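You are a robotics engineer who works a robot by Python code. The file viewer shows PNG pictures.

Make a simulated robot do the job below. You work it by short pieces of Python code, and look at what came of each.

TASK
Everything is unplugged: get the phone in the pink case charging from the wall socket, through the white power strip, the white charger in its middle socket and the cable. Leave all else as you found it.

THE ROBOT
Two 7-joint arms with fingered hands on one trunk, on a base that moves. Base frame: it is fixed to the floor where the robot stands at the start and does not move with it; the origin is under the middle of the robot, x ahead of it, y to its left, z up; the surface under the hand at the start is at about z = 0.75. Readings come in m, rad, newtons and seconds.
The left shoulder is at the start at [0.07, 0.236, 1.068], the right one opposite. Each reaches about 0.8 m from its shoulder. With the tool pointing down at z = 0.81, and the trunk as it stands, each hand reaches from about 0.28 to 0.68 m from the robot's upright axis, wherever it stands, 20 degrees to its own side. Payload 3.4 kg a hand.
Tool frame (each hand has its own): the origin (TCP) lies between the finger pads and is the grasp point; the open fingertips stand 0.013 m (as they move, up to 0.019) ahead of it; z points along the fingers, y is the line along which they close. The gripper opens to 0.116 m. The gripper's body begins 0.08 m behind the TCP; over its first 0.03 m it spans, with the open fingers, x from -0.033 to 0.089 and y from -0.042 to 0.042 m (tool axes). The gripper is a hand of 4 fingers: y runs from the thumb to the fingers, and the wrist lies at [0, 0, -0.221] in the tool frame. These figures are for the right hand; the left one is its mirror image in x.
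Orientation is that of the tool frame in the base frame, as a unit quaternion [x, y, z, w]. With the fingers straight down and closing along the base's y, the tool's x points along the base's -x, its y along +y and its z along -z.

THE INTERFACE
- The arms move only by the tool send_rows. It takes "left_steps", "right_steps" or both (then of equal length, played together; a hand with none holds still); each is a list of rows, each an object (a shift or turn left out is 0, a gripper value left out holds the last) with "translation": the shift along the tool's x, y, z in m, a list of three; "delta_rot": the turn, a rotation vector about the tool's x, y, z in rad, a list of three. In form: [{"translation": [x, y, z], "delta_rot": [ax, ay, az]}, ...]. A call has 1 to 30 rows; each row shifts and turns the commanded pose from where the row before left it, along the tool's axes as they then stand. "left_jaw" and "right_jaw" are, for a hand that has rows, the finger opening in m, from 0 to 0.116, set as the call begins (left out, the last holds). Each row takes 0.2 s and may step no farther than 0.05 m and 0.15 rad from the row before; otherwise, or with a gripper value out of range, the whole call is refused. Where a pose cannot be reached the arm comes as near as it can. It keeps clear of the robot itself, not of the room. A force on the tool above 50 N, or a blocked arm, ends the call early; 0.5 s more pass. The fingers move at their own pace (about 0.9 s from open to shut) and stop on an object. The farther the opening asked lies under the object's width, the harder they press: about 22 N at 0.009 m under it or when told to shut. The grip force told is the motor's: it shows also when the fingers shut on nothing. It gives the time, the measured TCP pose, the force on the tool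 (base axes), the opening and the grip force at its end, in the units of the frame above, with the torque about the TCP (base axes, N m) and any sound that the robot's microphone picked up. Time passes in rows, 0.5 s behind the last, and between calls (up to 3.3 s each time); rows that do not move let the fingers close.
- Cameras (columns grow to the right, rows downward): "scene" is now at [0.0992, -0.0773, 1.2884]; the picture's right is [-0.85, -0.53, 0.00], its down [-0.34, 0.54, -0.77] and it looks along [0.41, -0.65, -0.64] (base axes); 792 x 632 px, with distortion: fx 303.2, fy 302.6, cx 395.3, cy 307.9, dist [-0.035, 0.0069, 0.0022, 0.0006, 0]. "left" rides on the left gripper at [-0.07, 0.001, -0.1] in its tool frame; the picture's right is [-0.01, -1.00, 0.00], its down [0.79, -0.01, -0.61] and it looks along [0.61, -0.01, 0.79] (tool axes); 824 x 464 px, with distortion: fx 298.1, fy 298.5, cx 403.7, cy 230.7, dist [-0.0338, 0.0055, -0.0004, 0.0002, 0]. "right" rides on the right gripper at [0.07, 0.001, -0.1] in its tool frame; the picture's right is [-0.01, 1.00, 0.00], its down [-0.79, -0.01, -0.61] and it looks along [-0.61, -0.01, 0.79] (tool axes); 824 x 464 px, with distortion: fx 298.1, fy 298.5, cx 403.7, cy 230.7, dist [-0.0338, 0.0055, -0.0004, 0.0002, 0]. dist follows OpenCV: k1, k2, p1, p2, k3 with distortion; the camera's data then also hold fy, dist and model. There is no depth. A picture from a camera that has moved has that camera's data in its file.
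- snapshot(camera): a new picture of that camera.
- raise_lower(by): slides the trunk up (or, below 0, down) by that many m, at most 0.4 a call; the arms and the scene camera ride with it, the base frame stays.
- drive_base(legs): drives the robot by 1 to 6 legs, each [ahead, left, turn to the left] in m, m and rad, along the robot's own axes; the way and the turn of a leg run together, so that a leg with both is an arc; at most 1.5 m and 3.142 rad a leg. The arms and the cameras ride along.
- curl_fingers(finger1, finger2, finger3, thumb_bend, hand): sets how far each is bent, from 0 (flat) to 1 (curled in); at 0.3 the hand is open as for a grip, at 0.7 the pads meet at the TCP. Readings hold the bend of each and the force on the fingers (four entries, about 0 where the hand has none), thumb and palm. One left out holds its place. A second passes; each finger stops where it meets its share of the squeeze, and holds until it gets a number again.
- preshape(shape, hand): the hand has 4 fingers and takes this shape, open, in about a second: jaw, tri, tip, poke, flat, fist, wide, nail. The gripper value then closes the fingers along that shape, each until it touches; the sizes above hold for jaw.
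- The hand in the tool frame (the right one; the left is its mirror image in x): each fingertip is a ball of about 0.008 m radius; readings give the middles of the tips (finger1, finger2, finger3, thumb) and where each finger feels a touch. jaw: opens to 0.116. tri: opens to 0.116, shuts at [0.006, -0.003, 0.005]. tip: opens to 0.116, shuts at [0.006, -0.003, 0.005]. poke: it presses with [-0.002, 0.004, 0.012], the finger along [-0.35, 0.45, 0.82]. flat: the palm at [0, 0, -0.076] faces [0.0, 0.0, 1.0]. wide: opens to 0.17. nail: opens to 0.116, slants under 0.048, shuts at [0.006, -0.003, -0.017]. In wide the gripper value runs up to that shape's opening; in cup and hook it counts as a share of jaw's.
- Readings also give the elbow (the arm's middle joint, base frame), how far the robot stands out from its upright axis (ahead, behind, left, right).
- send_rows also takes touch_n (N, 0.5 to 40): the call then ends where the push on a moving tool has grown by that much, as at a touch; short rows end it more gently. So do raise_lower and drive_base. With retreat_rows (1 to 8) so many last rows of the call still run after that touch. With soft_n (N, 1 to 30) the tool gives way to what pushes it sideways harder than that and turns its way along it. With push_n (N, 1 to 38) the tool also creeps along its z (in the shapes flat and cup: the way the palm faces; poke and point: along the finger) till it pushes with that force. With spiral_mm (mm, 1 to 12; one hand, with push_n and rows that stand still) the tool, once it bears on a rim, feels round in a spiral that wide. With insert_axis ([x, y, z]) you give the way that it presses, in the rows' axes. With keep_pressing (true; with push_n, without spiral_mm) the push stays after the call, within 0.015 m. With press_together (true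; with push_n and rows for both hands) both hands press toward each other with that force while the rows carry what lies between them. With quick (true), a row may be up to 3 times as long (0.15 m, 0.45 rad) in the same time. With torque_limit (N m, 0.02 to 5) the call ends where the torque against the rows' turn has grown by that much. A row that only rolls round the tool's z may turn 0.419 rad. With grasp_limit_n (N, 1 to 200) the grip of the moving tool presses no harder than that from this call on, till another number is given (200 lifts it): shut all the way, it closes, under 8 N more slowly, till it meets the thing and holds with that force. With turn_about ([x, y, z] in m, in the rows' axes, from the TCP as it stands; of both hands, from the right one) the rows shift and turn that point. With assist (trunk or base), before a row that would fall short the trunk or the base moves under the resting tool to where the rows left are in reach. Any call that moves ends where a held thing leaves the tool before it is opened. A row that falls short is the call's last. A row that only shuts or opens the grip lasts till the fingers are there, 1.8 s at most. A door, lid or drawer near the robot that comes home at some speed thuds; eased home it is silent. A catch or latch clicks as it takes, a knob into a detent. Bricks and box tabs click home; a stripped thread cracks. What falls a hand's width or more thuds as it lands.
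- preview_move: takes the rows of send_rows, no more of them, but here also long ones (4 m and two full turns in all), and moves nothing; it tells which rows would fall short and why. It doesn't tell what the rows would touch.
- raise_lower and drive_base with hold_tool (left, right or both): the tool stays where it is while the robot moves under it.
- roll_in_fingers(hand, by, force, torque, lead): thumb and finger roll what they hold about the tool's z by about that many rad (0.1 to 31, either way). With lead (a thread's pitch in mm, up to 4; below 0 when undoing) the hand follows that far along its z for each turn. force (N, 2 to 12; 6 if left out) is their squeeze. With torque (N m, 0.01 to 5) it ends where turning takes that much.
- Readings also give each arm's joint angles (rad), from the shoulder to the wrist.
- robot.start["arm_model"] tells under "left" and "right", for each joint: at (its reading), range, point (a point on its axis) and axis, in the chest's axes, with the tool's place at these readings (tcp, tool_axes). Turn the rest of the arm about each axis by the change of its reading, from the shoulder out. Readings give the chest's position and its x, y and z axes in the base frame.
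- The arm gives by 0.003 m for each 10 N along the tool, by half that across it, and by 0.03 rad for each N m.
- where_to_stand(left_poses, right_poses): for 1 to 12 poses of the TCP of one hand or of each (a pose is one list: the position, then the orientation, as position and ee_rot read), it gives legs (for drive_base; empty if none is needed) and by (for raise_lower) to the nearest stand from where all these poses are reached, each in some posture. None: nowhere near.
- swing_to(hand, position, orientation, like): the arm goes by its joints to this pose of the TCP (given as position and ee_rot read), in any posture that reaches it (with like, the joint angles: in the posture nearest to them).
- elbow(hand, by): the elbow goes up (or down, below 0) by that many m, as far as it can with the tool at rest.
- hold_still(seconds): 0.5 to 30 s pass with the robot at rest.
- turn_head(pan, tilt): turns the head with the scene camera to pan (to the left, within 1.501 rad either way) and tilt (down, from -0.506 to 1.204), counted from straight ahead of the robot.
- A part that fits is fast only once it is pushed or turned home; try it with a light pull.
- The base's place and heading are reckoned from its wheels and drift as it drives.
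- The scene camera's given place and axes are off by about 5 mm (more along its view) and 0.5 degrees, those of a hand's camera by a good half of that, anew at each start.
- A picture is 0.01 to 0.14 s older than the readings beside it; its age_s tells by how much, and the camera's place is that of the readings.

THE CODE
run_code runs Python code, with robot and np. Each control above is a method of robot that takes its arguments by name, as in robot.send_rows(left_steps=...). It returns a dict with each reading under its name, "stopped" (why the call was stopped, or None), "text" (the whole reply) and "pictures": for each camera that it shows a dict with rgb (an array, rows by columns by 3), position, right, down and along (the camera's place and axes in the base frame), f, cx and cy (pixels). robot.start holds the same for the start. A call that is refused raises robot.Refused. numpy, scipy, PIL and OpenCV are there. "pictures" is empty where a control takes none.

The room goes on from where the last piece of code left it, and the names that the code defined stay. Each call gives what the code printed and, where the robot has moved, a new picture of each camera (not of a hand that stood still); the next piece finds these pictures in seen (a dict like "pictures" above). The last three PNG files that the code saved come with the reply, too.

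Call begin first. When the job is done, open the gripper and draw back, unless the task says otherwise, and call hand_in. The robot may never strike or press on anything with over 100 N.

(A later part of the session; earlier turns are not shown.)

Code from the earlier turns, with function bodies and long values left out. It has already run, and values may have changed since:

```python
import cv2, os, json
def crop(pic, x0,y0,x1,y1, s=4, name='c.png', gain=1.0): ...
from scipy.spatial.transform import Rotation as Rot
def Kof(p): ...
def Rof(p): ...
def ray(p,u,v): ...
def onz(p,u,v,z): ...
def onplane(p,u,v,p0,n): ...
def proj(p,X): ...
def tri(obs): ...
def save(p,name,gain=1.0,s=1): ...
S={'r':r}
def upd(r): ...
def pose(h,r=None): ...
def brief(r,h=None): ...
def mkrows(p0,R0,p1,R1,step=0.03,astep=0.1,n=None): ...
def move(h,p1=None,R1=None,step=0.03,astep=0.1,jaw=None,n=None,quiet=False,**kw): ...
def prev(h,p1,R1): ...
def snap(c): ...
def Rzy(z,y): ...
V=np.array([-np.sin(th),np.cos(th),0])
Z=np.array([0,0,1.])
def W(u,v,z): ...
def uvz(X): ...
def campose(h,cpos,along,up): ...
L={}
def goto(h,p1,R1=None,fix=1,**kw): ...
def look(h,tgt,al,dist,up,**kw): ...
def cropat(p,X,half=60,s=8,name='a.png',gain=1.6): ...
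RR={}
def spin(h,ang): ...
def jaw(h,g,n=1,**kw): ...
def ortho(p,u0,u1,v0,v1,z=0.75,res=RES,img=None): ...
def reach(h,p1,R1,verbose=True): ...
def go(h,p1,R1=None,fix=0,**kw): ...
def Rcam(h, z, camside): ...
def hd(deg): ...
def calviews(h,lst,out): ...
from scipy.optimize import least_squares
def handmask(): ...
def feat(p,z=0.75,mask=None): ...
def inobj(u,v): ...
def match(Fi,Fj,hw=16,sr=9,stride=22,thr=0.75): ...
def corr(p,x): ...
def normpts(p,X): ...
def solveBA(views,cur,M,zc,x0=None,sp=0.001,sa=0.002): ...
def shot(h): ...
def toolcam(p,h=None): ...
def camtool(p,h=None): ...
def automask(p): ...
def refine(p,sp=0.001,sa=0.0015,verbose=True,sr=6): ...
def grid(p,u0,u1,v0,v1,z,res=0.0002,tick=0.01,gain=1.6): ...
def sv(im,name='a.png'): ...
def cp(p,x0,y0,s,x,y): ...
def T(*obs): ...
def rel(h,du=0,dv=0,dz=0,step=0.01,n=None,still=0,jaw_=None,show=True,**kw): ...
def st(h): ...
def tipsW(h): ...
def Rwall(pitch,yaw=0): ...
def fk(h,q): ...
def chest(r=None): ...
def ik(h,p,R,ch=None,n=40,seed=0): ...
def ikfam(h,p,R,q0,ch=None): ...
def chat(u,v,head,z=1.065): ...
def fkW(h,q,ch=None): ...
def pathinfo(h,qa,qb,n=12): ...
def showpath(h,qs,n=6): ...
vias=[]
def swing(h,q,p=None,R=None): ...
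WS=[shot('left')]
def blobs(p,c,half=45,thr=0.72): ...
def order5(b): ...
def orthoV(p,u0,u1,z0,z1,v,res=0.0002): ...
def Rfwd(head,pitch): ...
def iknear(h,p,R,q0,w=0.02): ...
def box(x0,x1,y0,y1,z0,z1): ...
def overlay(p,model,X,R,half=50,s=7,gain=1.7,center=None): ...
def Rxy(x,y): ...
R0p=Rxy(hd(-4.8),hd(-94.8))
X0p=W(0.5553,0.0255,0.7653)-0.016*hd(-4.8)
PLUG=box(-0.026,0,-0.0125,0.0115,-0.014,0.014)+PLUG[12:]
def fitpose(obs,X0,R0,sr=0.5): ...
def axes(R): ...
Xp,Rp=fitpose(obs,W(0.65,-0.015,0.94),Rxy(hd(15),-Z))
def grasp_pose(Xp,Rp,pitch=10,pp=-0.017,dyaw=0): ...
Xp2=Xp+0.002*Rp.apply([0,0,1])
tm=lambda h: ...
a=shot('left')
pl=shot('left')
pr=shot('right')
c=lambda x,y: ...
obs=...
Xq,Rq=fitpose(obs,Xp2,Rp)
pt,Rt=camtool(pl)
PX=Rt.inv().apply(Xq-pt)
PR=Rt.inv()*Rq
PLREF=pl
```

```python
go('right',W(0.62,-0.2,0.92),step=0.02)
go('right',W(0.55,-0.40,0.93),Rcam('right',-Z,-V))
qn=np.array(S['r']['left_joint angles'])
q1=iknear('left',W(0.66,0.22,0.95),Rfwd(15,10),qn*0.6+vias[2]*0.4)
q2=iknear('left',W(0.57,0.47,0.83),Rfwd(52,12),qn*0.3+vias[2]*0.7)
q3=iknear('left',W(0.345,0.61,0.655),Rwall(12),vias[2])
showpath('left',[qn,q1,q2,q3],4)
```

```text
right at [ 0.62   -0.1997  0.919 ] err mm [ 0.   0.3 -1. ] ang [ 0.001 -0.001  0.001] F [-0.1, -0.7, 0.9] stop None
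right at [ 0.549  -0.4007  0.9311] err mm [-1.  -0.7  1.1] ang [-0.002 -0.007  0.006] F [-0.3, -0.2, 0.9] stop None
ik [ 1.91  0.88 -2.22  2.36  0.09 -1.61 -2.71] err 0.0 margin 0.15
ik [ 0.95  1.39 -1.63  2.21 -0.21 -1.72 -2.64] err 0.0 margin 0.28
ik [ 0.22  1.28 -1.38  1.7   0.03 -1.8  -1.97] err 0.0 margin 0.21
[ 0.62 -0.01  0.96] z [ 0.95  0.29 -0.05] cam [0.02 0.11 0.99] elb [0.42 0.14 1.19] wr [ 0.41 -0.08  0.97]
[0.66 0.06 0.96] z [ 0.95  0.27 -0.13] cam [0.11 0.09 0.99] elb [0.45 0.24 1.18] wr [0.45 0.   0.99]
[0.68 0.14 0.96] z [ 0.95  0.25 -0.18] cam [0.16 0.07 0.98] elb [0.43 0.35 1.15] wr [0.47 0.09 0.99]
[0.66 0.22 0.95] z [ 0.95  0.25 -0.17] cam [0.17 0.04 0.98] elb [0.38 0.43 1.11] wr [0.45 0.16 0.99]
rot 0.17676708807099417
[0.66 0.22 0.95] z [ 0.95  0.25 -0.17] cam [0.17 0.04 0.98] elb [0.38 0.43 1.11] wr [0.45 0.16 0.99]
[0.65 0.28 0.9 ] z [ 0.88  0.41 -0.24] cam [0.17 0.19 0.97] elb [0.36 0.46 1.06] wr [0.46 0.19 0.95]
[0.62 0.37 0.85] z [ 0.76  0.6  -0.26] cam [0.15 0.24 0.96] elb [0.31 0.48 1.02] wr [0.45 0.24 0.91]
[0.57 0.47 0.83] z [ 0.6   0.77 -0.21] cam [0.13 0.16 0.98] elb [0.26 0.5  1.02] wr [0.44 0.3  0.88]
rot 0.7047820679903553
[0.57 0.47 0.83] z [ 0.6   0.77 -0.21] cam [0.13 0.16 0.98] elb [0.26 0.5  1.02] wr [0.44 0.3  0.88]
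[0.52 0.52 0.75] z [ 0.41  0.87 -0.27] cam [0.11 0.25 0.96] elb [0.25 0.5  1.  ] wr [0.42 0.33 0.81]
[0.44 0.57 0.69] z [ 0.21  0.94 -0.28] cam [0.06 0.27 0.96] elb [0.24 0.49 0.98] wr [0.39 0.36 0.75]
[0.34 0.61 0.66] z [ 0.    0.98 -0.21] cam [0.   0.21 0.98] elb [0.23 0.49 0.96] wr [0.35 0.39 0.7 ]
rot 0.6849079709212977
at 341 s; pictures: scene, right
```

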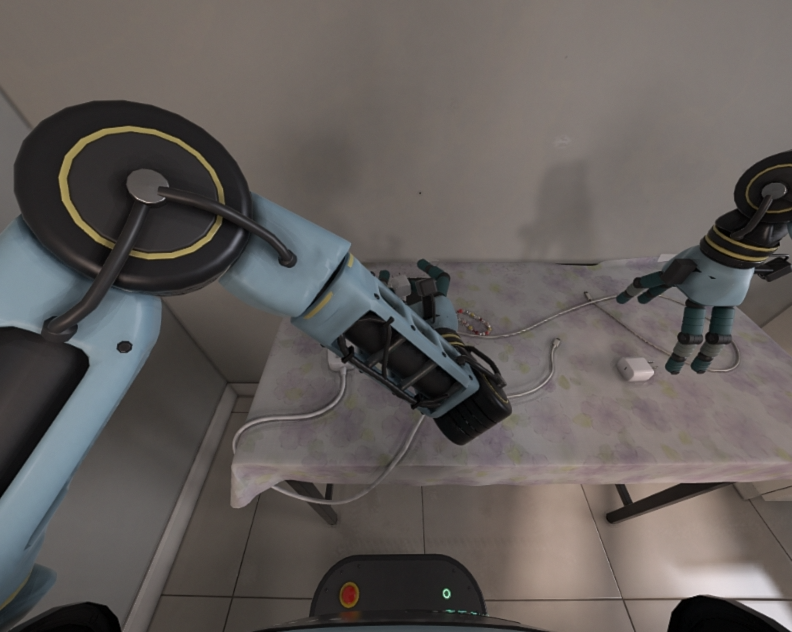

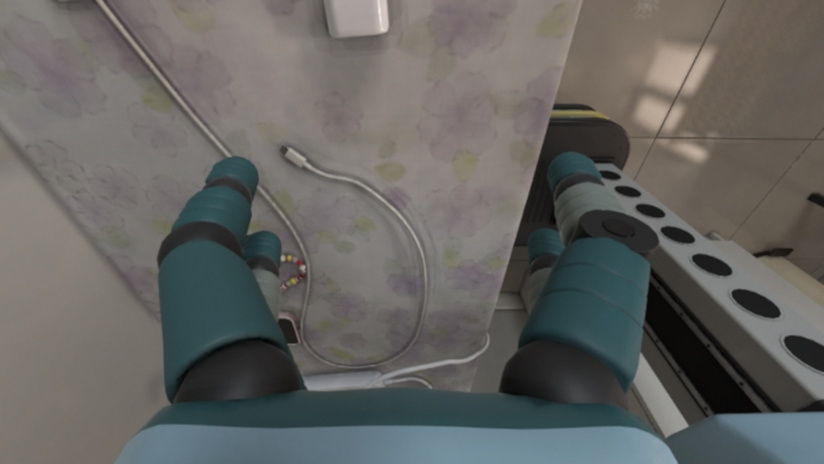

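```python
r=upd(robot.turn_head(pan=0.4,tilt=0.8))
go('left',W(0.65,0.22,0.95),Rfwd(15,10),step=0.01); print(S['r']['left_joint angles']); a=snap('scene')
go('left',W(0.57,0.47,0.83),Rfwd(52,12),step=0.01); print(S['r']['left_joint angles']); st('left')
save(a,'a.png',1.5,1.3)
```

```text
left at [0.6504 0.2215 0.9499] err mm [ 0.4  1.5 -0.1] ang [-0.004 -0.006 -0.009] F [-0.4, -0.3, 0.6] stop None
[2.257, 0.641, -2.564, 2.409, 0.26, -1.59, -2.377]
left at [0.5679 0.4695 0.8293] err mm [-2.1 -0.5 -0.7] ang [ 0.002 -0.002  0.008] F [-0.3, -1.1, -0.8] stop None
[1.58, 1.367, -2.283, 2.232, -0.126, -1.74, -2.546]
left uvz=[567.9 469.5 829.3] F=[-0.  -1.1 -0.8] T=[-0.01  0.01  0.02] gap=0.0459 gf=20.3 ff=[0.1, 20.2, 20.1, 0.0, 0.0, 0.0] stop=None
     left_touch : [None, [0.0185, 0.0151, 0.0044], [0.019, -0.0129, 0.0043], None]
at 354 s; pictures: scene, left, a.png
```

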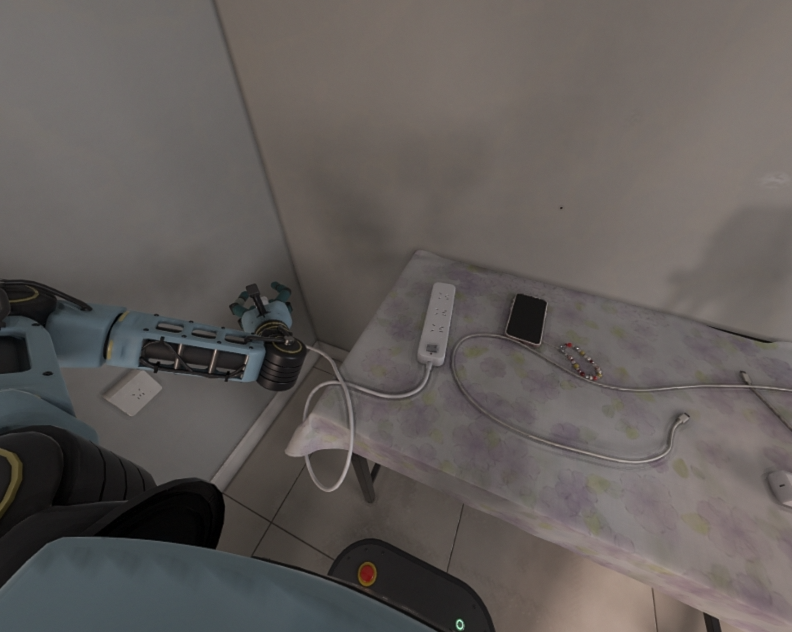

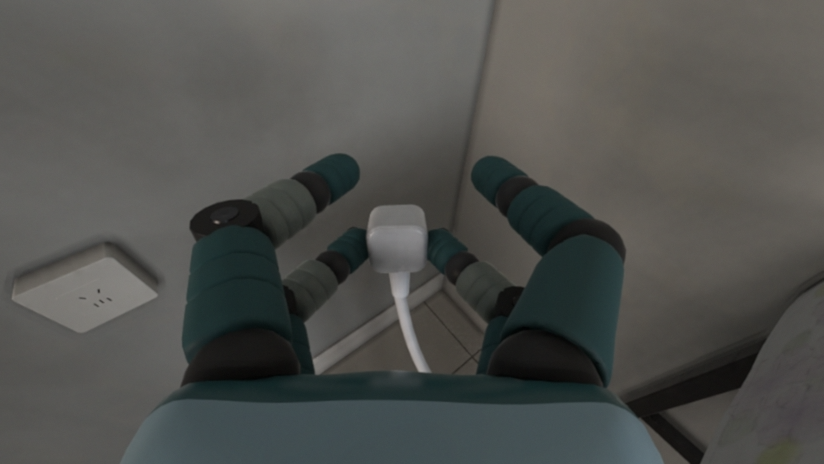

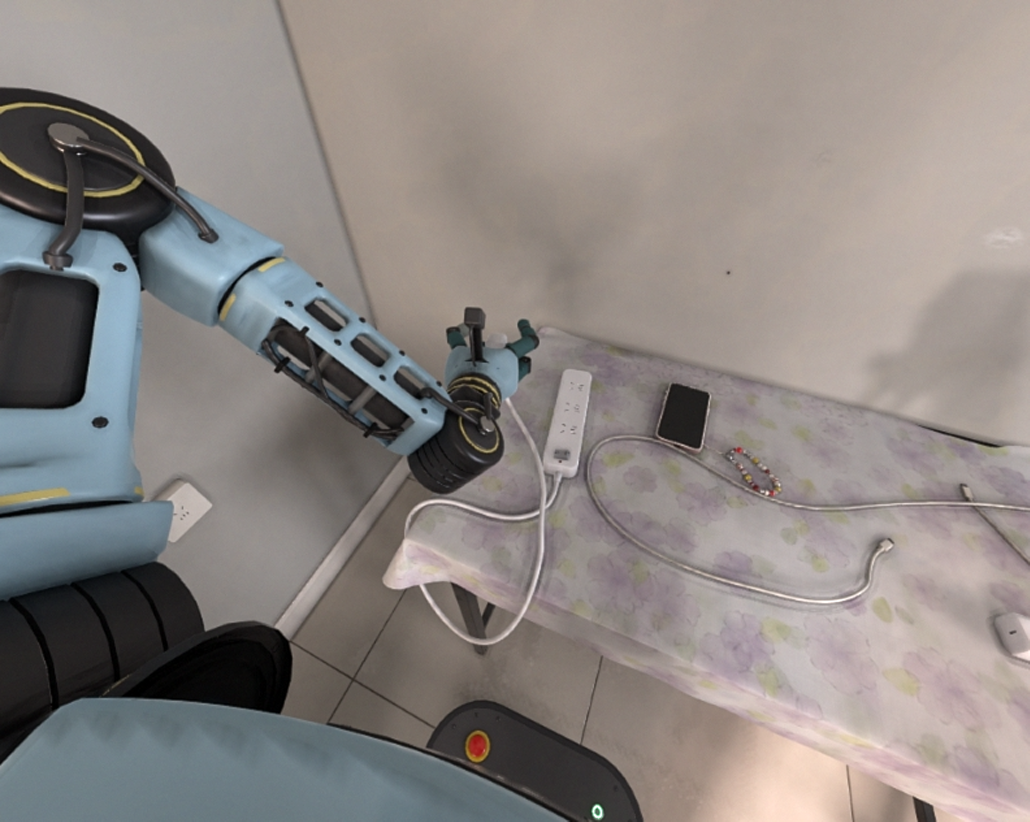

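```python
a0=shot('left')
go('left',W(0.42,0.55,0.76),Rfwd(80,15),step=0.008); print(S['r']['left_joint angles']); st('left')
r=upd(robot.turn_head(pan=0.55,tilt=0.9))
a1=shot('left')
def strip_(ps,box=(170,320,340,460),s=4,gain=1.8,name='a.png'):
    sv(np.clip(cv2.resize(np.hstack([p['rgb'][box[0]:box[1],box[2]:box[3]] for p in ps]),None,fx=s,fy=s,interpolation=cv2.INTER_CUBIC)*gain,0,255).astype(np.uint8),name)
strip_([PLREF,a0,a1])
```

```text
left at [0.4212 0.5494 0.7603] err mm [ 1.2 -0.6  0.3] ang [-0.001  0.006 -0.003] F [0.1, -1.9, 0.6] stop None
[1.272, 1.459, -2.222, 2.152, 0.086, -1.923, -2.159]
left uvz=[421.2 549.4 760.3] F=[ 0.6 -1.8  0.6] T=[ 0.03 -0.03  0.04] gap=0.0459 gf=20.5 ff=[0.1, 20.2, 20.2, 0.1, 0.0, 0.1] stop=None
     left_touch : [None, [0.0184, 0.0145, 0.0032], [0.0184, -0.013, 0.0034], None]
at 365 s; pictures: scene, left, a.png
```

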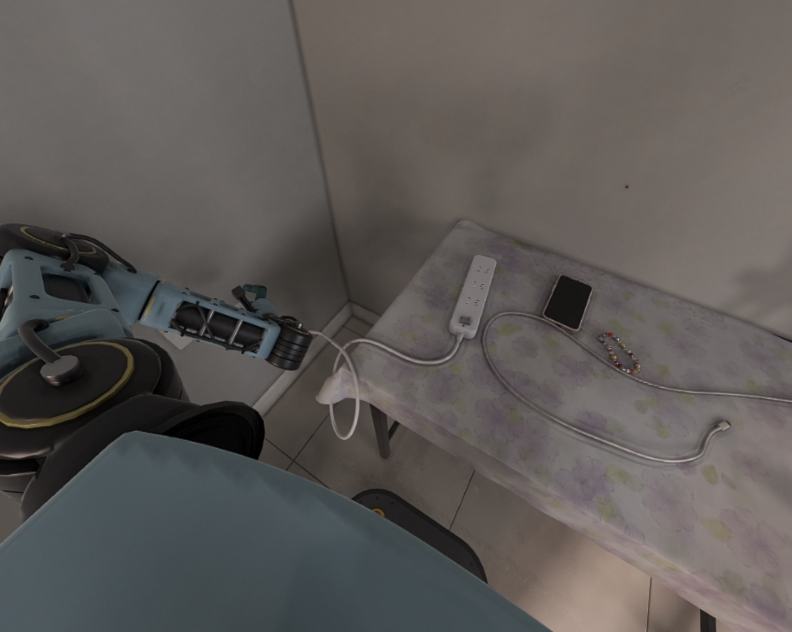

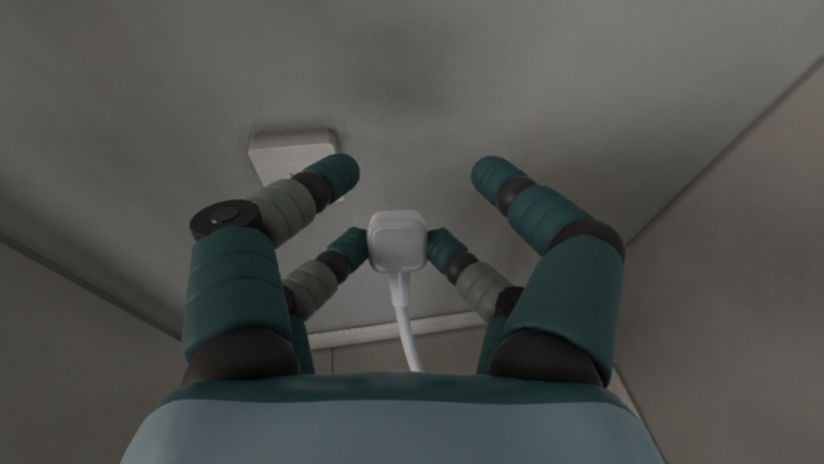

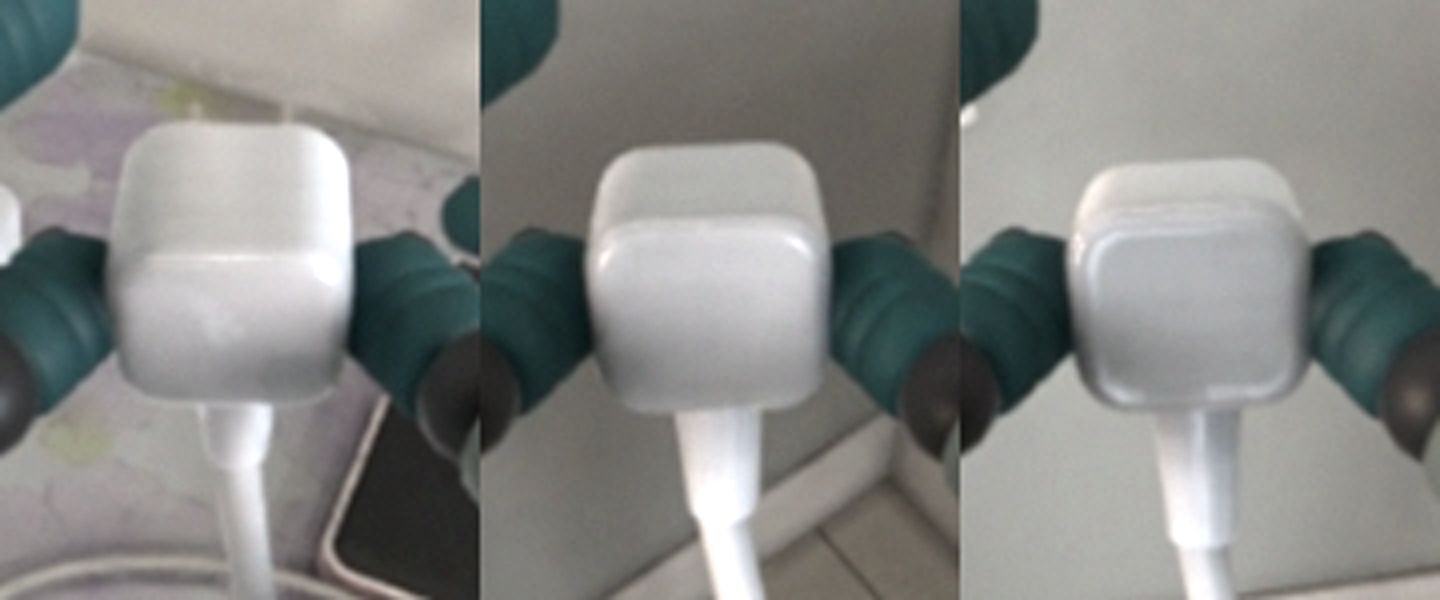

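```python
p=snap('scene'); crop(p,270,280,430,460,7,'a.png',1.7)
print(uvz(onz(p,333,370,0.751)),uvz(onz(p,356,380,0.751)),uvz(onz(p,345,347,0.755)))
```

```text
[0.4056 0.2754 0.751 ] [0.4118 0.2268 0.751 ] [0.4556 0.2846 0.755 ]
at 369 s; pictures: a.png
```

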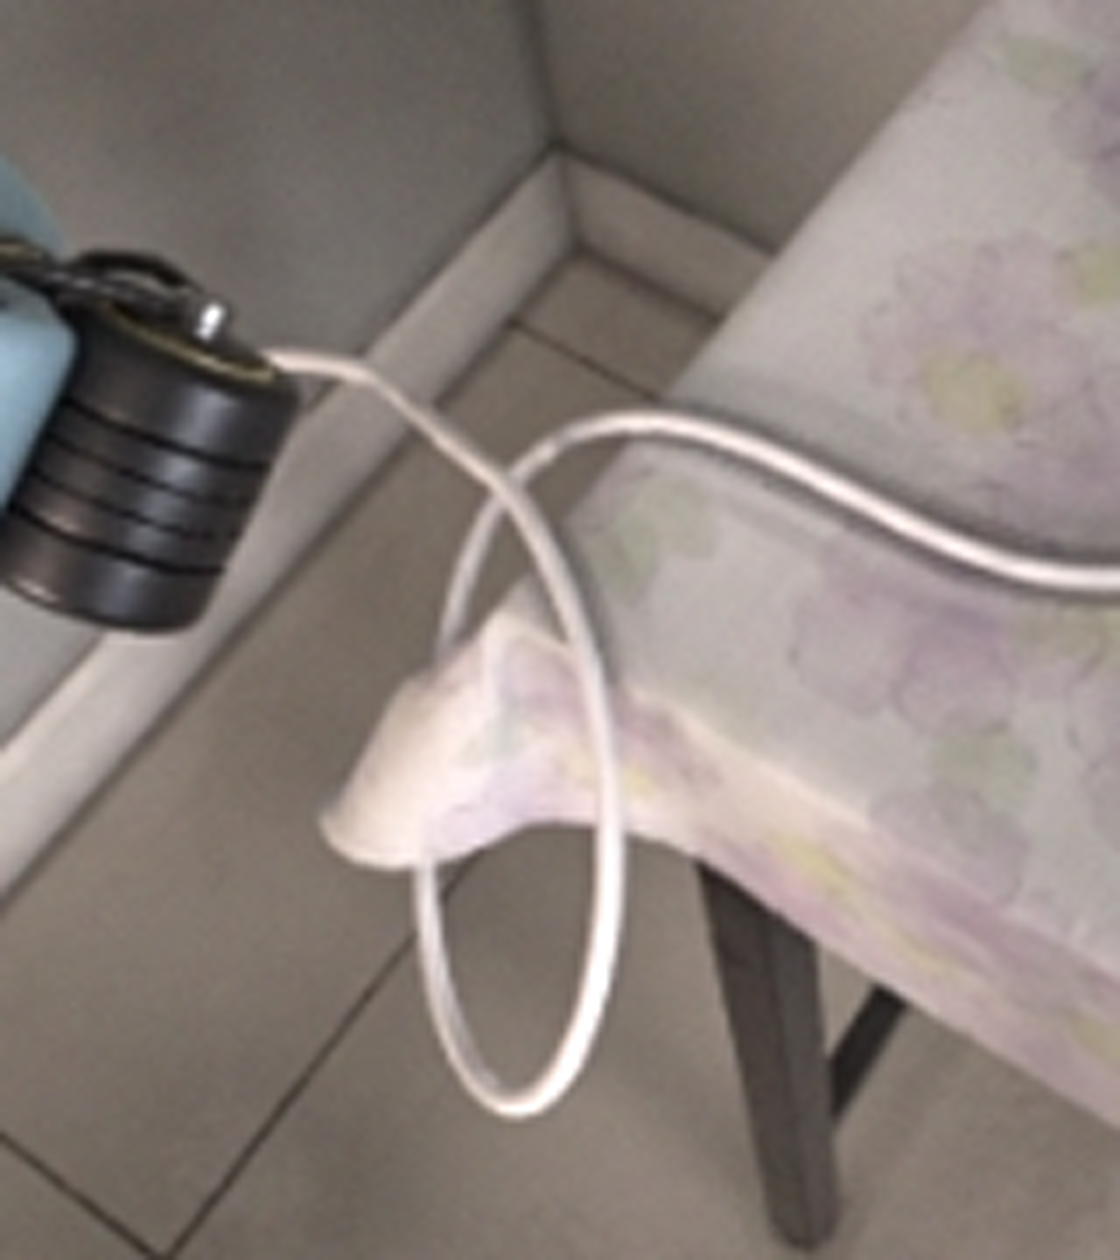

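```python
go('left',W(0.29,0.57,0.74),Rfwd(88,26),step=0.008); print(S['r']['left_joint angles'],uvz(S['r']['left_elbow']))
upd(robot.hold_still(seconds=1)); st('left')
a2=shot('left'); strip_([PLREF,a1,a2])
```

```text
left at [0.2914 0.5705 0.7398] err mm [ 1.4  0.5 -0.2] ang [ 0.005 -0.002  0.002] F [0.0, 0.1, 0.4] stop None
[1.101, 1.817, -2.253, 2.321, 0.012, -1.705, -2.04] [0.1483 0.5078 1.0762]
left uvz=[291.3 570.5 739.8] F=[ 0.1 -0.2 -0.2] T=[ 0.02 -0.01  0.01] gap=0.0459 gf=19.8 ff=[0.0, 20.1, 20.1, 0.0, 0.1, 0.0] stop=None
     left_touch : [None, [0.0182, 0.0152, 0.0045], [0.0187, -0.0127, 0.0038], None]
at 376 s; pictures: scene, left, a.png
```

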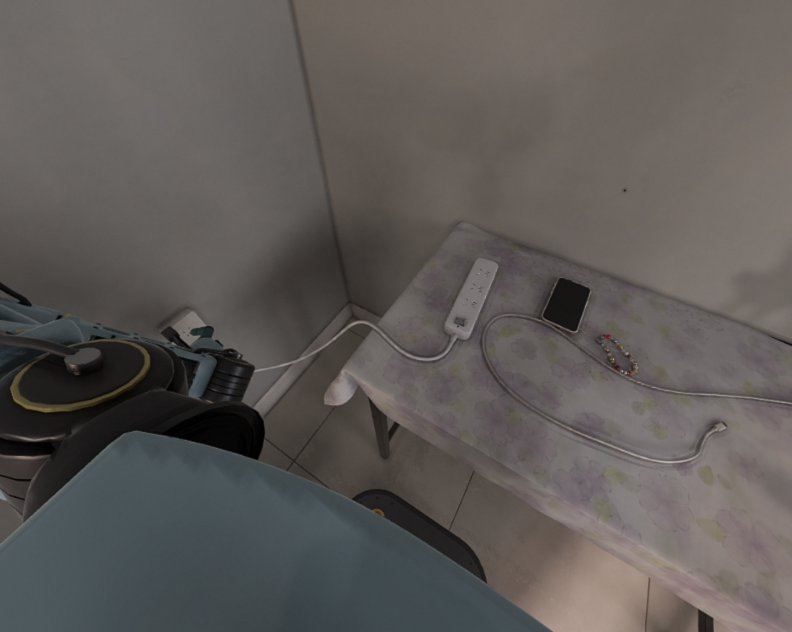

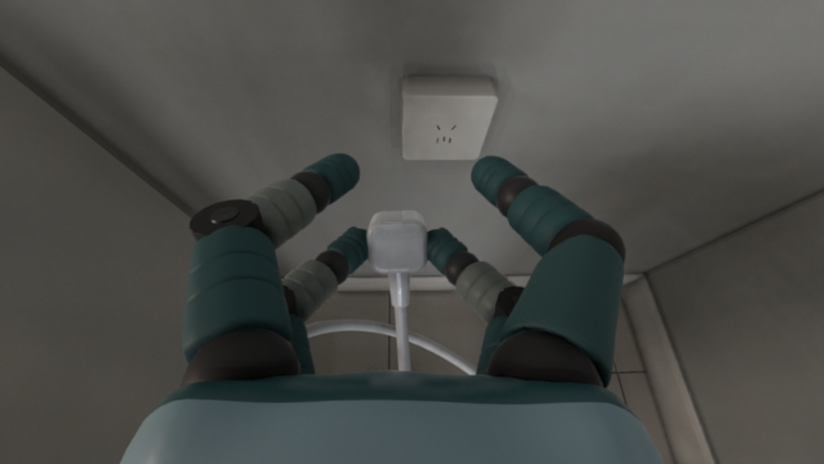

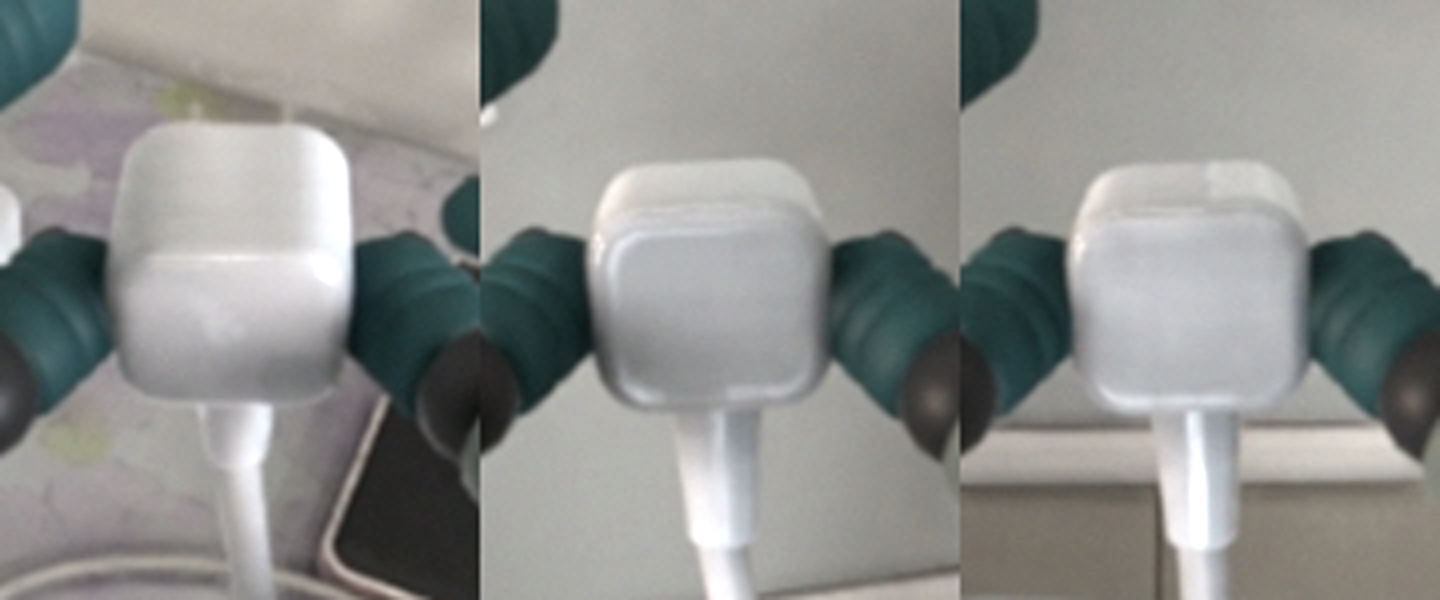

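```python
from scipy.ndimage import map_coordinates
def rbox(x0,x1,y0,y1,z0,z1,rc,rf,n=7):
    pts=[]
    for (xc,sg) in ((x0+rf,-1),(x1-rf,1)):
        for a in np.linspace(0,np.pi/2,4):
            xx=xc+sg*rf*np.sin(a); rr=rc-rf+rf*np.cos(a)
            for sy,yc in ((1,y1-rc),(-1,y0+rc)):
                for sz,zc in ((1,z1-rc),(-1,z0+rc)):
                    for b in np.linspace(0,np.pi/2,n): pts.append((xx,yc+sy*rr*np.cos(b),zc+sz*rr*np.sin(b)))
    return np.array(pts)/1000
def hullpts(p,X,R,pts,sp=2.0):
    Wp=X+R.apply(pts); uv=proj(p,Wp); idx=cv2.convexHull(uv.astype(np.float32),returnPoints=False)[:,0]; cen=uv[idx].mean(0); out=[]
    P=uv[idx]; seg=np.roll(P,-1,0)-P; ln=np.linalg.norm(seg,axis=1); cum=np.r_[0,np.cumsum(ln)]
    for s in np.arange(0,cum[-1],sp):
        k=np.searchsorted(cum,s,side='right')-1; t=(s-cum[k])/ln[k]; nn=np.array([seg[k,1],-seg[k,0]])/ln[k]
        q=P[k]+t*seg[k]
        if nn@(q-cen)<0: nn=-nn
        out.append((idx[k],idx[(k+1)%len(idx)],t,q,nn))
    return out
def edgefit(views_,partsf,X,R,theta=np.zeros(0),fixpose=False,sr=(4,3,2),prior=None,minc=2.0,tsig=1.0,filt=None):
    theta=np.array(theta,float); th0=theta.copy(); X0,R0=X.copy(),R
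    gs=[cv2.GaussianBlur(p['rgb'].astype(np.float32),(0,0),0.6) for p in views_]
    for rng in sr:
        parts=partsf(theta); obs=[]
        for p,g in zip(views_,gs):
            hulls=[cv2.convexHull(proj(p,X+R.apply(q)).astype(np.float32)) for q in parts]
            for pi,pts in enumerate(parts):
                for i,j,t,q,nn in hullpts(p,X,R,pts):
                    if any(k!=pi and cv2.pointPolygonTest(hl,(float(q[0]),float(q[1])),True)>-1.5 for k,hl in enumerate(hulls)): continue
                    if filt is not None and not filt(p,q): continue
                    ts=np.arange(-rng-1,rng+1.01,0.25); c=np.array([map_coordinates(g[...,k],[q[1]+ts*nn[1],q[0]+ts*nn[0]],order=1) for k in range(3)])
                    ins=c[:,max(0,int((rng+1-3)/0.25))]
                    if ins[1]-ins[0]>8: continue
                    gr=np.linalg.norm(c[:,4:]-c[:,:-4],axis=0)/np.sqrt(3); tt=ts[2:-2]; k=np.argmax(gr*np.exp(-0.5*(tt/rng/1.2)**2))
                    if gr[k]<minc or abs(tt[k])>rng: continue
                    lo=max(0,k-3);hi=min(len(gr),k+4); w=gr[lo:hi]**4; obs.append((p,pi,i,j,t,q+nn*(w@tt[lo:hi]/w.sum()),nn))
        groups={}
        for o in obs: groups.setdefault((id(o[0]),o[1]),[]).append(o)
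        def res(x):
            Xn=X+x[:3]/1000; Rn=Rot.from_rotvec(x[3:6]/50)*R; parts=partsf(theta+x[6:]); out=[]
            for g in groups.values():
                pts=parts[g[0][1]]; i=[o[2] for o in g];j=[o[3] for o in g];t=np.array([o[4] for o in g])[:,None]
                uv=np.atleast_2d(proj(g[0][0],Xn+Rn.apply(pts[i]*(1-t)+pts[j]*t))); e=((uv-np.array([o[5] for o in g]))*np.array([o[6] for o in g])).sum(1)/0.4
                out.append(np.sign(e)*np.sqrt(np.log1p(e*e)))
            out.append((theta+x[6:]-th0)/tsig)
            out.append(np.r_[(Xn-X0)*1000,(Rn*R0.inv()).as_rotvec()*50]/(0.1 if fixpose else 30))
            if prior is not None: out.append(prior(Xn,Rn))
            return np.concatenate(out)
        s=least_squares(res,np.zeros(6+len(theta)),diff_step=None); X=X+s.x[:3]/1000; R=Rot.from_rotvec(s.x[3:6]/50)*R; theta=theta+s.x[6:]
    sd=np.sqrt(np.diag(np.linalg.inv(s.jac.T@s.jac))); print('edgefit n',len(obs),'med',round(np.median(np.abs(s.fun[:len(obs)]))*0.4,2),'sd mm',np.round(sd[:3],2),'deg',np.round(sd[3:6]*1.146,2))
    return X,R,theta
def ovh(p,parts,X,R,half=56,s=6,gain=1.7,center=None,extra=[]):
    im=overlay(p,extra,X,R,half,s,gain,center); c=proj(p,X if center is None else center); x0,y0=int(c[0]-half),int(c[1]-half)
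    for pts in parts:
        hl=cv2.convexHull((((proj(p,X+R.apply(pts))-[x0,y0]+0.5)*s-0.5)*16).astype(np.float32)).astype(np.int32)
        cv2.polylines(im,[hl],True,(255,40,40),1,cv2.LINE_AA,4)
    return im
def boxpts(x0,x1,y0,y1,z0,z1): return np.array([[x,y,z] for x in (x0,x1) for y in (y0,y1) for z in (z0,z1)])/1000
PINS=[boxpts(0,16,-3.15,3.15,5.6,7.1),boxpts(0,16,-3.15,3.15,-7.1,-5.6)]
def plugparts(t):
    Lp,c0,c1,hs,rc,rf,bp,bl,r0,r1=t; a=np.linspace(0,2*np.pi,24,endpoint=False)
    boot=np.vstack([np.c_[bp+r0*np.cos(a),0*a+c1,r0*np.sin(a)],np.c_[bp+r1*np.cos(a),0*a+bl,r1*np.sin(a)]])/1000
    cord=np.vstack([np.c_[bp+3*np.cos(a),0*a+bl,3*np.sin(a)],np.c_[bp+3*np.cos(a),0*a+bl+1.5,3*np.sin(a)]])/1000
    return [rbox(-Lp,0,c0,c1,-hs,hs,rc,rf),boot]
_,_,TP=edgefit([L[1],L[2],RR[6],RR[7]],plugparts,X0p,R0p,[26,-12.5,11.5,14,5.5,2,-14.3,31,5.5,4.3],fixpose=True)
print(TP)
cen=X0p+R0p.apply([-0.008,0.006,0])
sv(np.vstack([np.hstack([ovh(p,plugparts(TP)+PINS,X0p,R0p,center=cen) for p in pp]) for pp in ([L[1],L[2]],[RR[6],RR[7]])]))
print(uvz(onz(WS[0],335,47,0.6736)),uvz(onz(WS[0],441,49,0.6736)),uvz(onz(WS[6],325,4,0.6736)),uvz(onz(WS[6],482,7,0.6736)))
```

```text
edgefit n 409 med 0.24 sd mm [0.06 0.09 0.06] deg [0.1 0.1 0.1]
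[ 25.829  -13.7407  12.3704  14.218    7.4748   2.9083 -14.4027  33.4509   5.8098   4.5758]
[0.3007 0.7563 0.6736] [0.3763 0.7552 0.6736] [0.2986 0.7602 0.6736] [0.3786 0.7594 0.6736]
at 376 s; pictures: a.png
```

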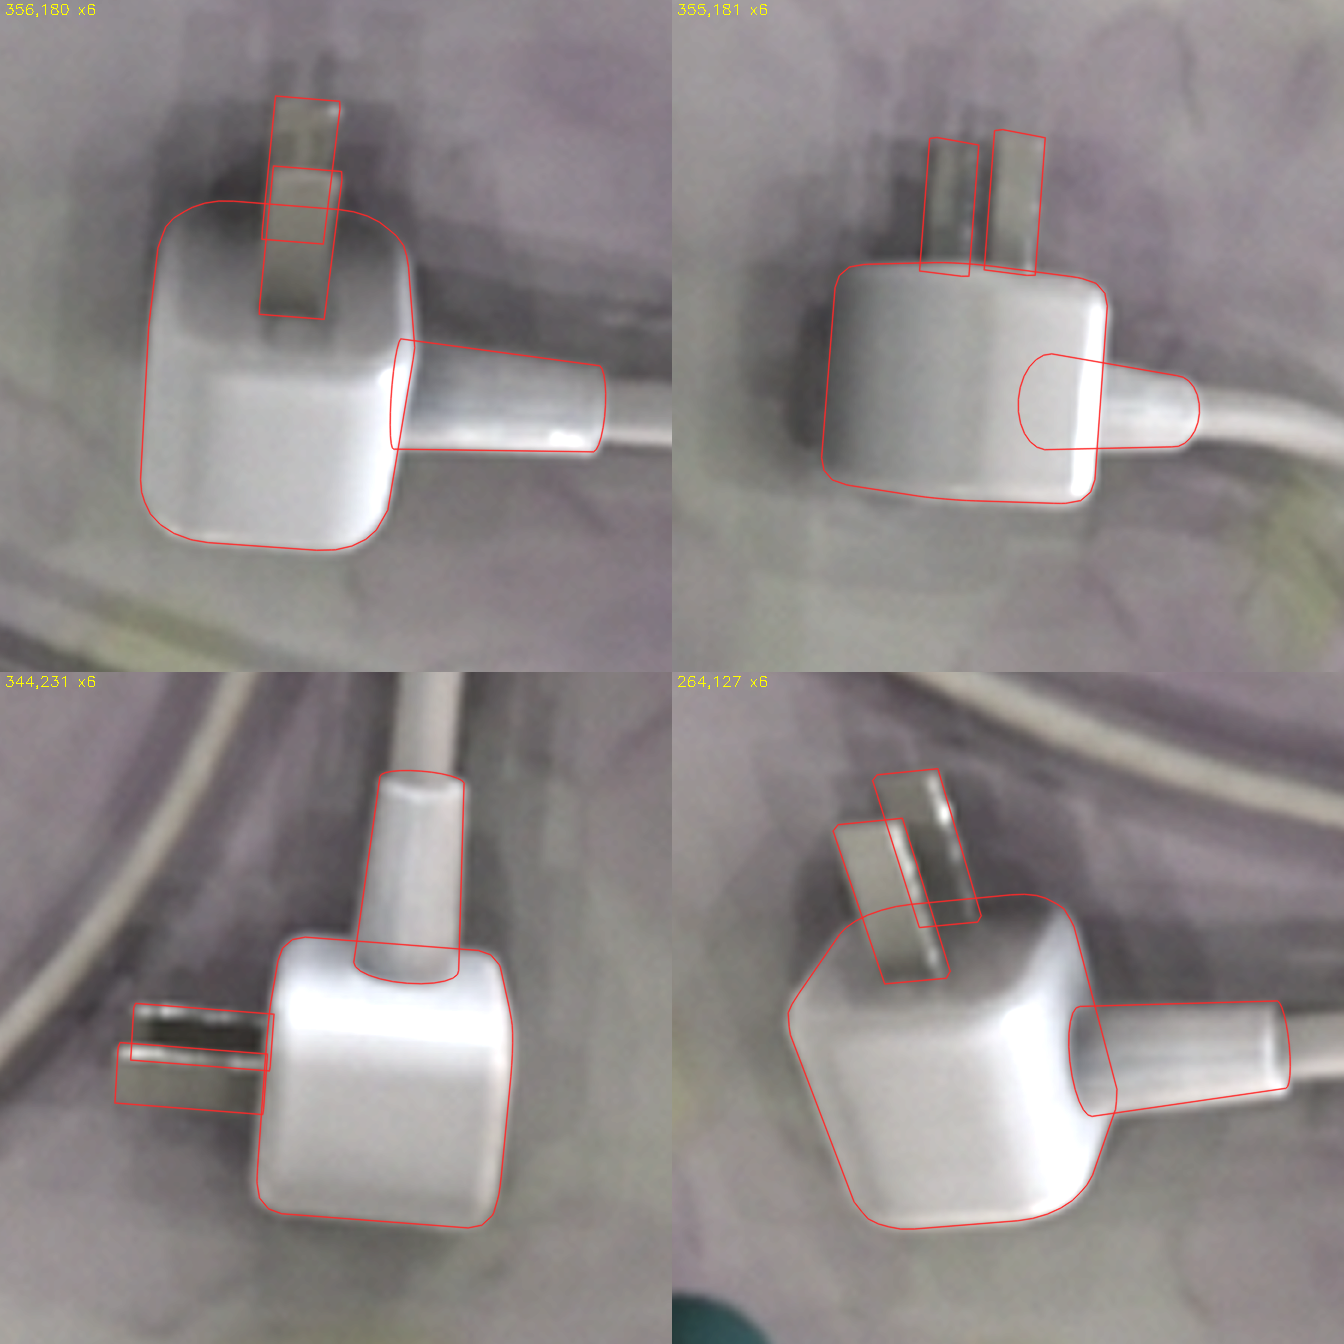

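```python
PP=plugparts(TP)
PIN_T=np.array([0.019,0.001,0.004])
def plugfit(p,pitch0,show=True,withpins=False,pin=np.array([-0.0182,-0.0008,0.0007]),sig=0.7):
    q=toolcam(p); R=Rot.from_rotvec([0,-np.radians(pitch0),0])*Rxy([0,0,1],[1,0,0]); X=PIN_T-R.apply(pin)
    pri=lambda X,R:(R.inv().apply(PIN_T-X)-pin)*1000/sig
    X,R,_=edgefit([q],lambda t:PP,X,R,prior=pri,sr=(5,3,2))
    P=R.apply([1,0,0]); Sx=R.apply([0,0,1])
    print('pitch up',round(np.degrees(np.arctan2(-P[0],P[2])),1),'yaw',round(np.degrees(np.arcsin(P[1])),1),'s',np.round(Sx,3),'tip',np.round(1000*(X+0.016*P),1),'pinch',np.round(1000*R.inv().apply(PIN_T-X),1))
    return X,R,ovh(q,PP+PINS,X,R,half=64,s=5,center=[0.022,0,0.008])
X1,R1,i1=plugfit(PLREF,7); X2,R2,i2=plugfit(a2,-22)
sv(np.hstack([i1,i2]))
```

```text
edgefit n 127 med 0.2 sd mm [0.15 0.07 0.17] deg [0.27 0.27 0.13]
pitch up 4.5 yaw -1.1 s [0.012 1.    0.021] tip [16.5 -0.2 39. ] pinch [-19.1  -0.3   0.5]
edgefit n 130 med 0.21 sd mm [0.14 0.11 0.17] deg [0.33 0.31 0.15]
pitch up -22.0 yaw 1.6 s [ 0.036  0.998 -0.044] tip [32.6  1.3 36.6] pinch [-19.3  -0.5   0.6]
at 376 s; pictures: a.png
```

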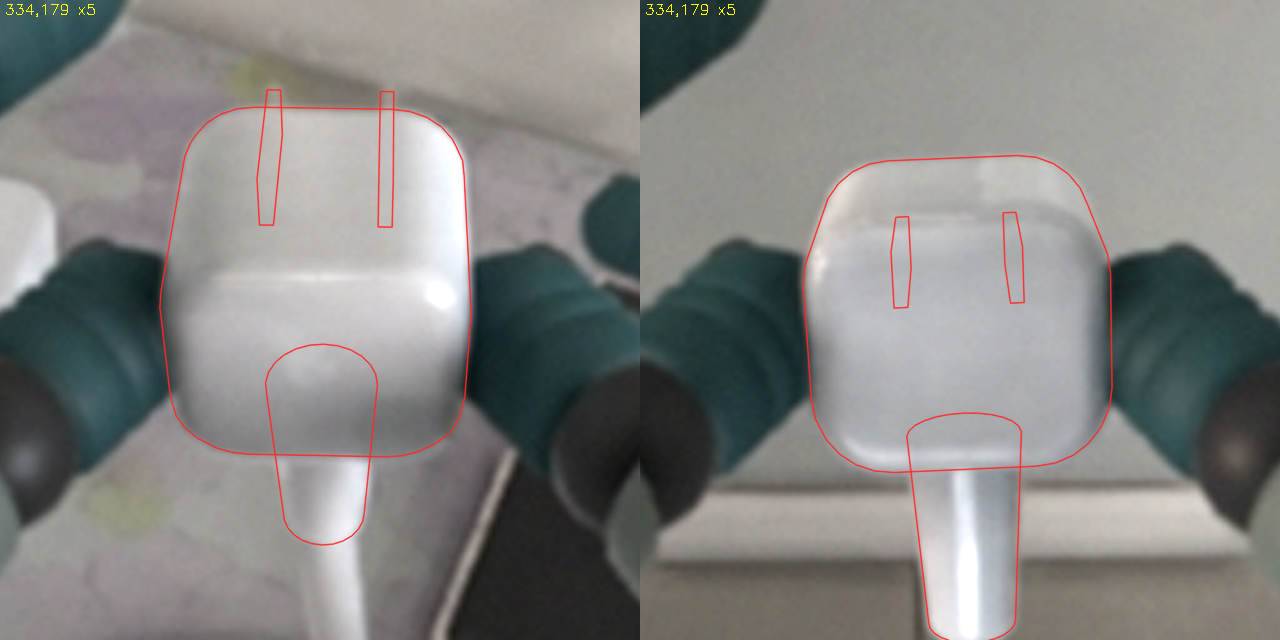

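```python
r=upd(robot.curl_fingers(finger1=0.32,thumb_bend=0.32,hand='left')); st('left')
Rw=Rwall(18,-0.5)
def pinch_to(u,v,z,R=None,**kw):
    R=R or pose('left')[1]; return go('left',W(u,v,z)-R.apply(PIN_T),R,**kw)
pinch_to(0.3386,0.68,0.712,Rw,step=0.01); print(S['r']['left_joint angles'])
a=shot('left'); X2,R2,i1=plugfit(a,-22)
pinch_to(0.3386,0.713,0.706,Rw,step=0.006,touch_n=3)
a3=shot('left'); X2,R2,i2=plugfit(a3,-22); sv(np.hstack([i1,i2]))
```

```text
left uvz=[291.4 570.5 739.8] F=[ 0.2 -0.2 -0.1] T=[-0.   -0.03  0.  ] gap=0.0994 gf=20.1 ff=[0.0, 20.1, 20.3, 0.0, 0.1, 0.0] stop=None
     left_touch : [None, [0.0177, 0.0154, 0.0038], [0.0186, -0.0133, 0.0046], None]
left at [0.339  0.6817 0.7325] err mm [-0.6 -0.4  1.2] ang [-0.003  0.003  0.002] F [-0.7, 0.5, 0.9] stop None
[1.105, 1.691, -2.155, 1.895, 0.089, -1.518, -2.098]
edgefit n 131 med 0.22 sd mm [0.14 0.12 0.17] deg [0.36 0.32 0.15]
pitch up -22.2 yaw 1.3 s [ 0.033  0.999 -0.038] tip [32.7  1.2 36.3] pinch [-19.1  -0.5   0.6]
left at [0.3395 0.7157 0.7238] err mm [-0.2  0.7 -1.5] ang [-0.004  0.004  0.   ] F [0.3, -0.2, -0.3] stop None
edgefit n 110 med 0.31 sd mm [0.19 0.13 0.19] deg [0.41 0.36 0.17]
pitch up -22.5 yaw 0.3 s [ 0.04   0.999 -0.022] tip [33.1  0.6 36.4] pinch [-19.3  -0.6   0.6]
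at 383 s; pictures: scene, left, a.png
```

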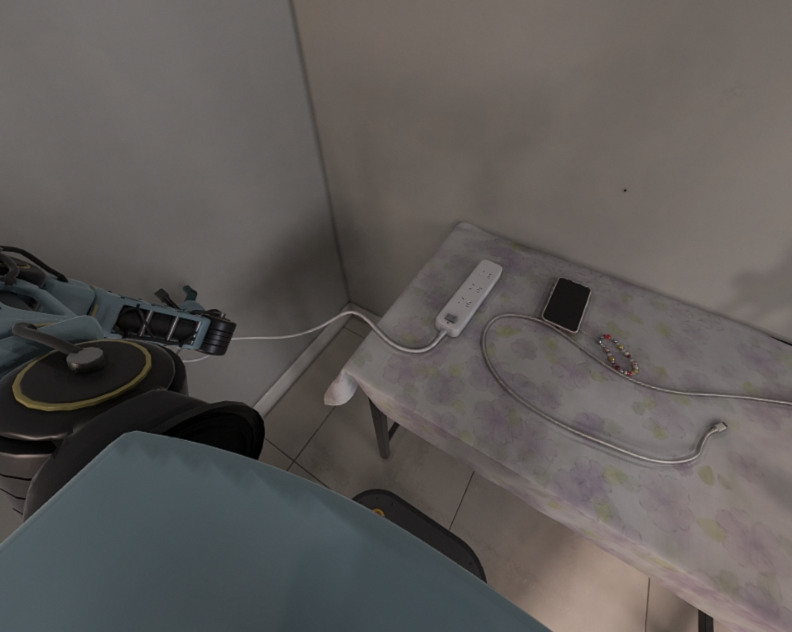

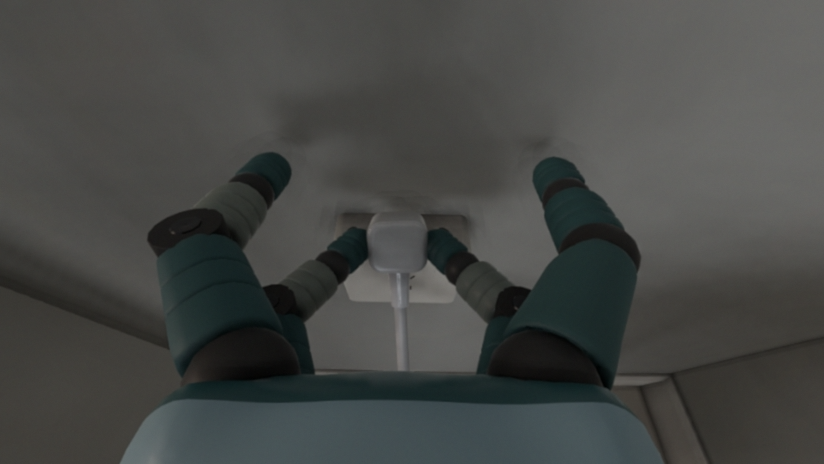

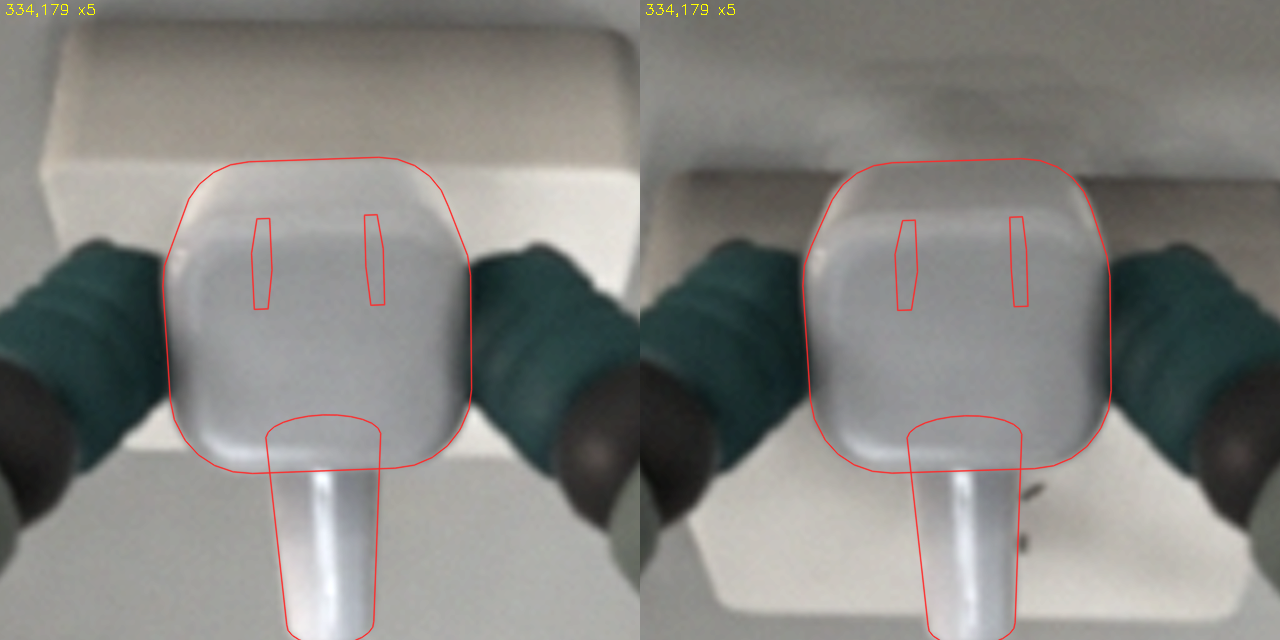

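```python
def pinchW(): p,R=pose('left'); return uvz(p+R.apply(PIN_T))
r=rel('left',0,0,-0.006,step=0.002,still=2,touch_n=4); print(pinchW())
r=rel('left',0,-0.006,-0.010,step=0.002,still=2,touch_n=5); print(pinchW())
a=shot('left'); X2,R2,i1=plugfit(a,-5,pin=np.array([-0.0192,-0.0005,0.0006]))
sv(i1)
```

```text
left uvz=[339.3 716.2 718.5] F=[ 0.3 -0.1 -0. ] T=[-0.01 -0.   -0.01] gap=0.1001 gf=20.4 ff=[0.0, 20.1, 20.2, 0.1, 0.0, 0.1] stop=None
     left_touch : [None, [0.0176, 0.0147, 0.0033], [0.0194, -0.0132, 0.0044], None]
[0.3383 0.7141 0.6992]
left uvz=[338.  709.7 707.5] F=[ 0.9 -0.5  3.7] T=[ 0.09  0.   -0.05] gap=0.1001 gf=20.5 ff=[0.0, 19.8, 21.0, 0.1, 0.0, 0.0] stop=None
     left_touch : [None, [0.0182, 0.015, 0.0044], [0.0187, -0.0132, 0.0037], None]
[0.3369 0.7077 0.6882]
edgefit n 129 med 0.23 sd mm [0.14 0.1  0.16] deg [0.32 0.31 0.14]
pitch up -6.3 yaw 0.5 s [ 0.032  0.999 -0.012] tip [23.6  0.7 38.7] pinch [-19.   -0.8   0.6]
at 386 s; pictures: scene, left, a.png
```

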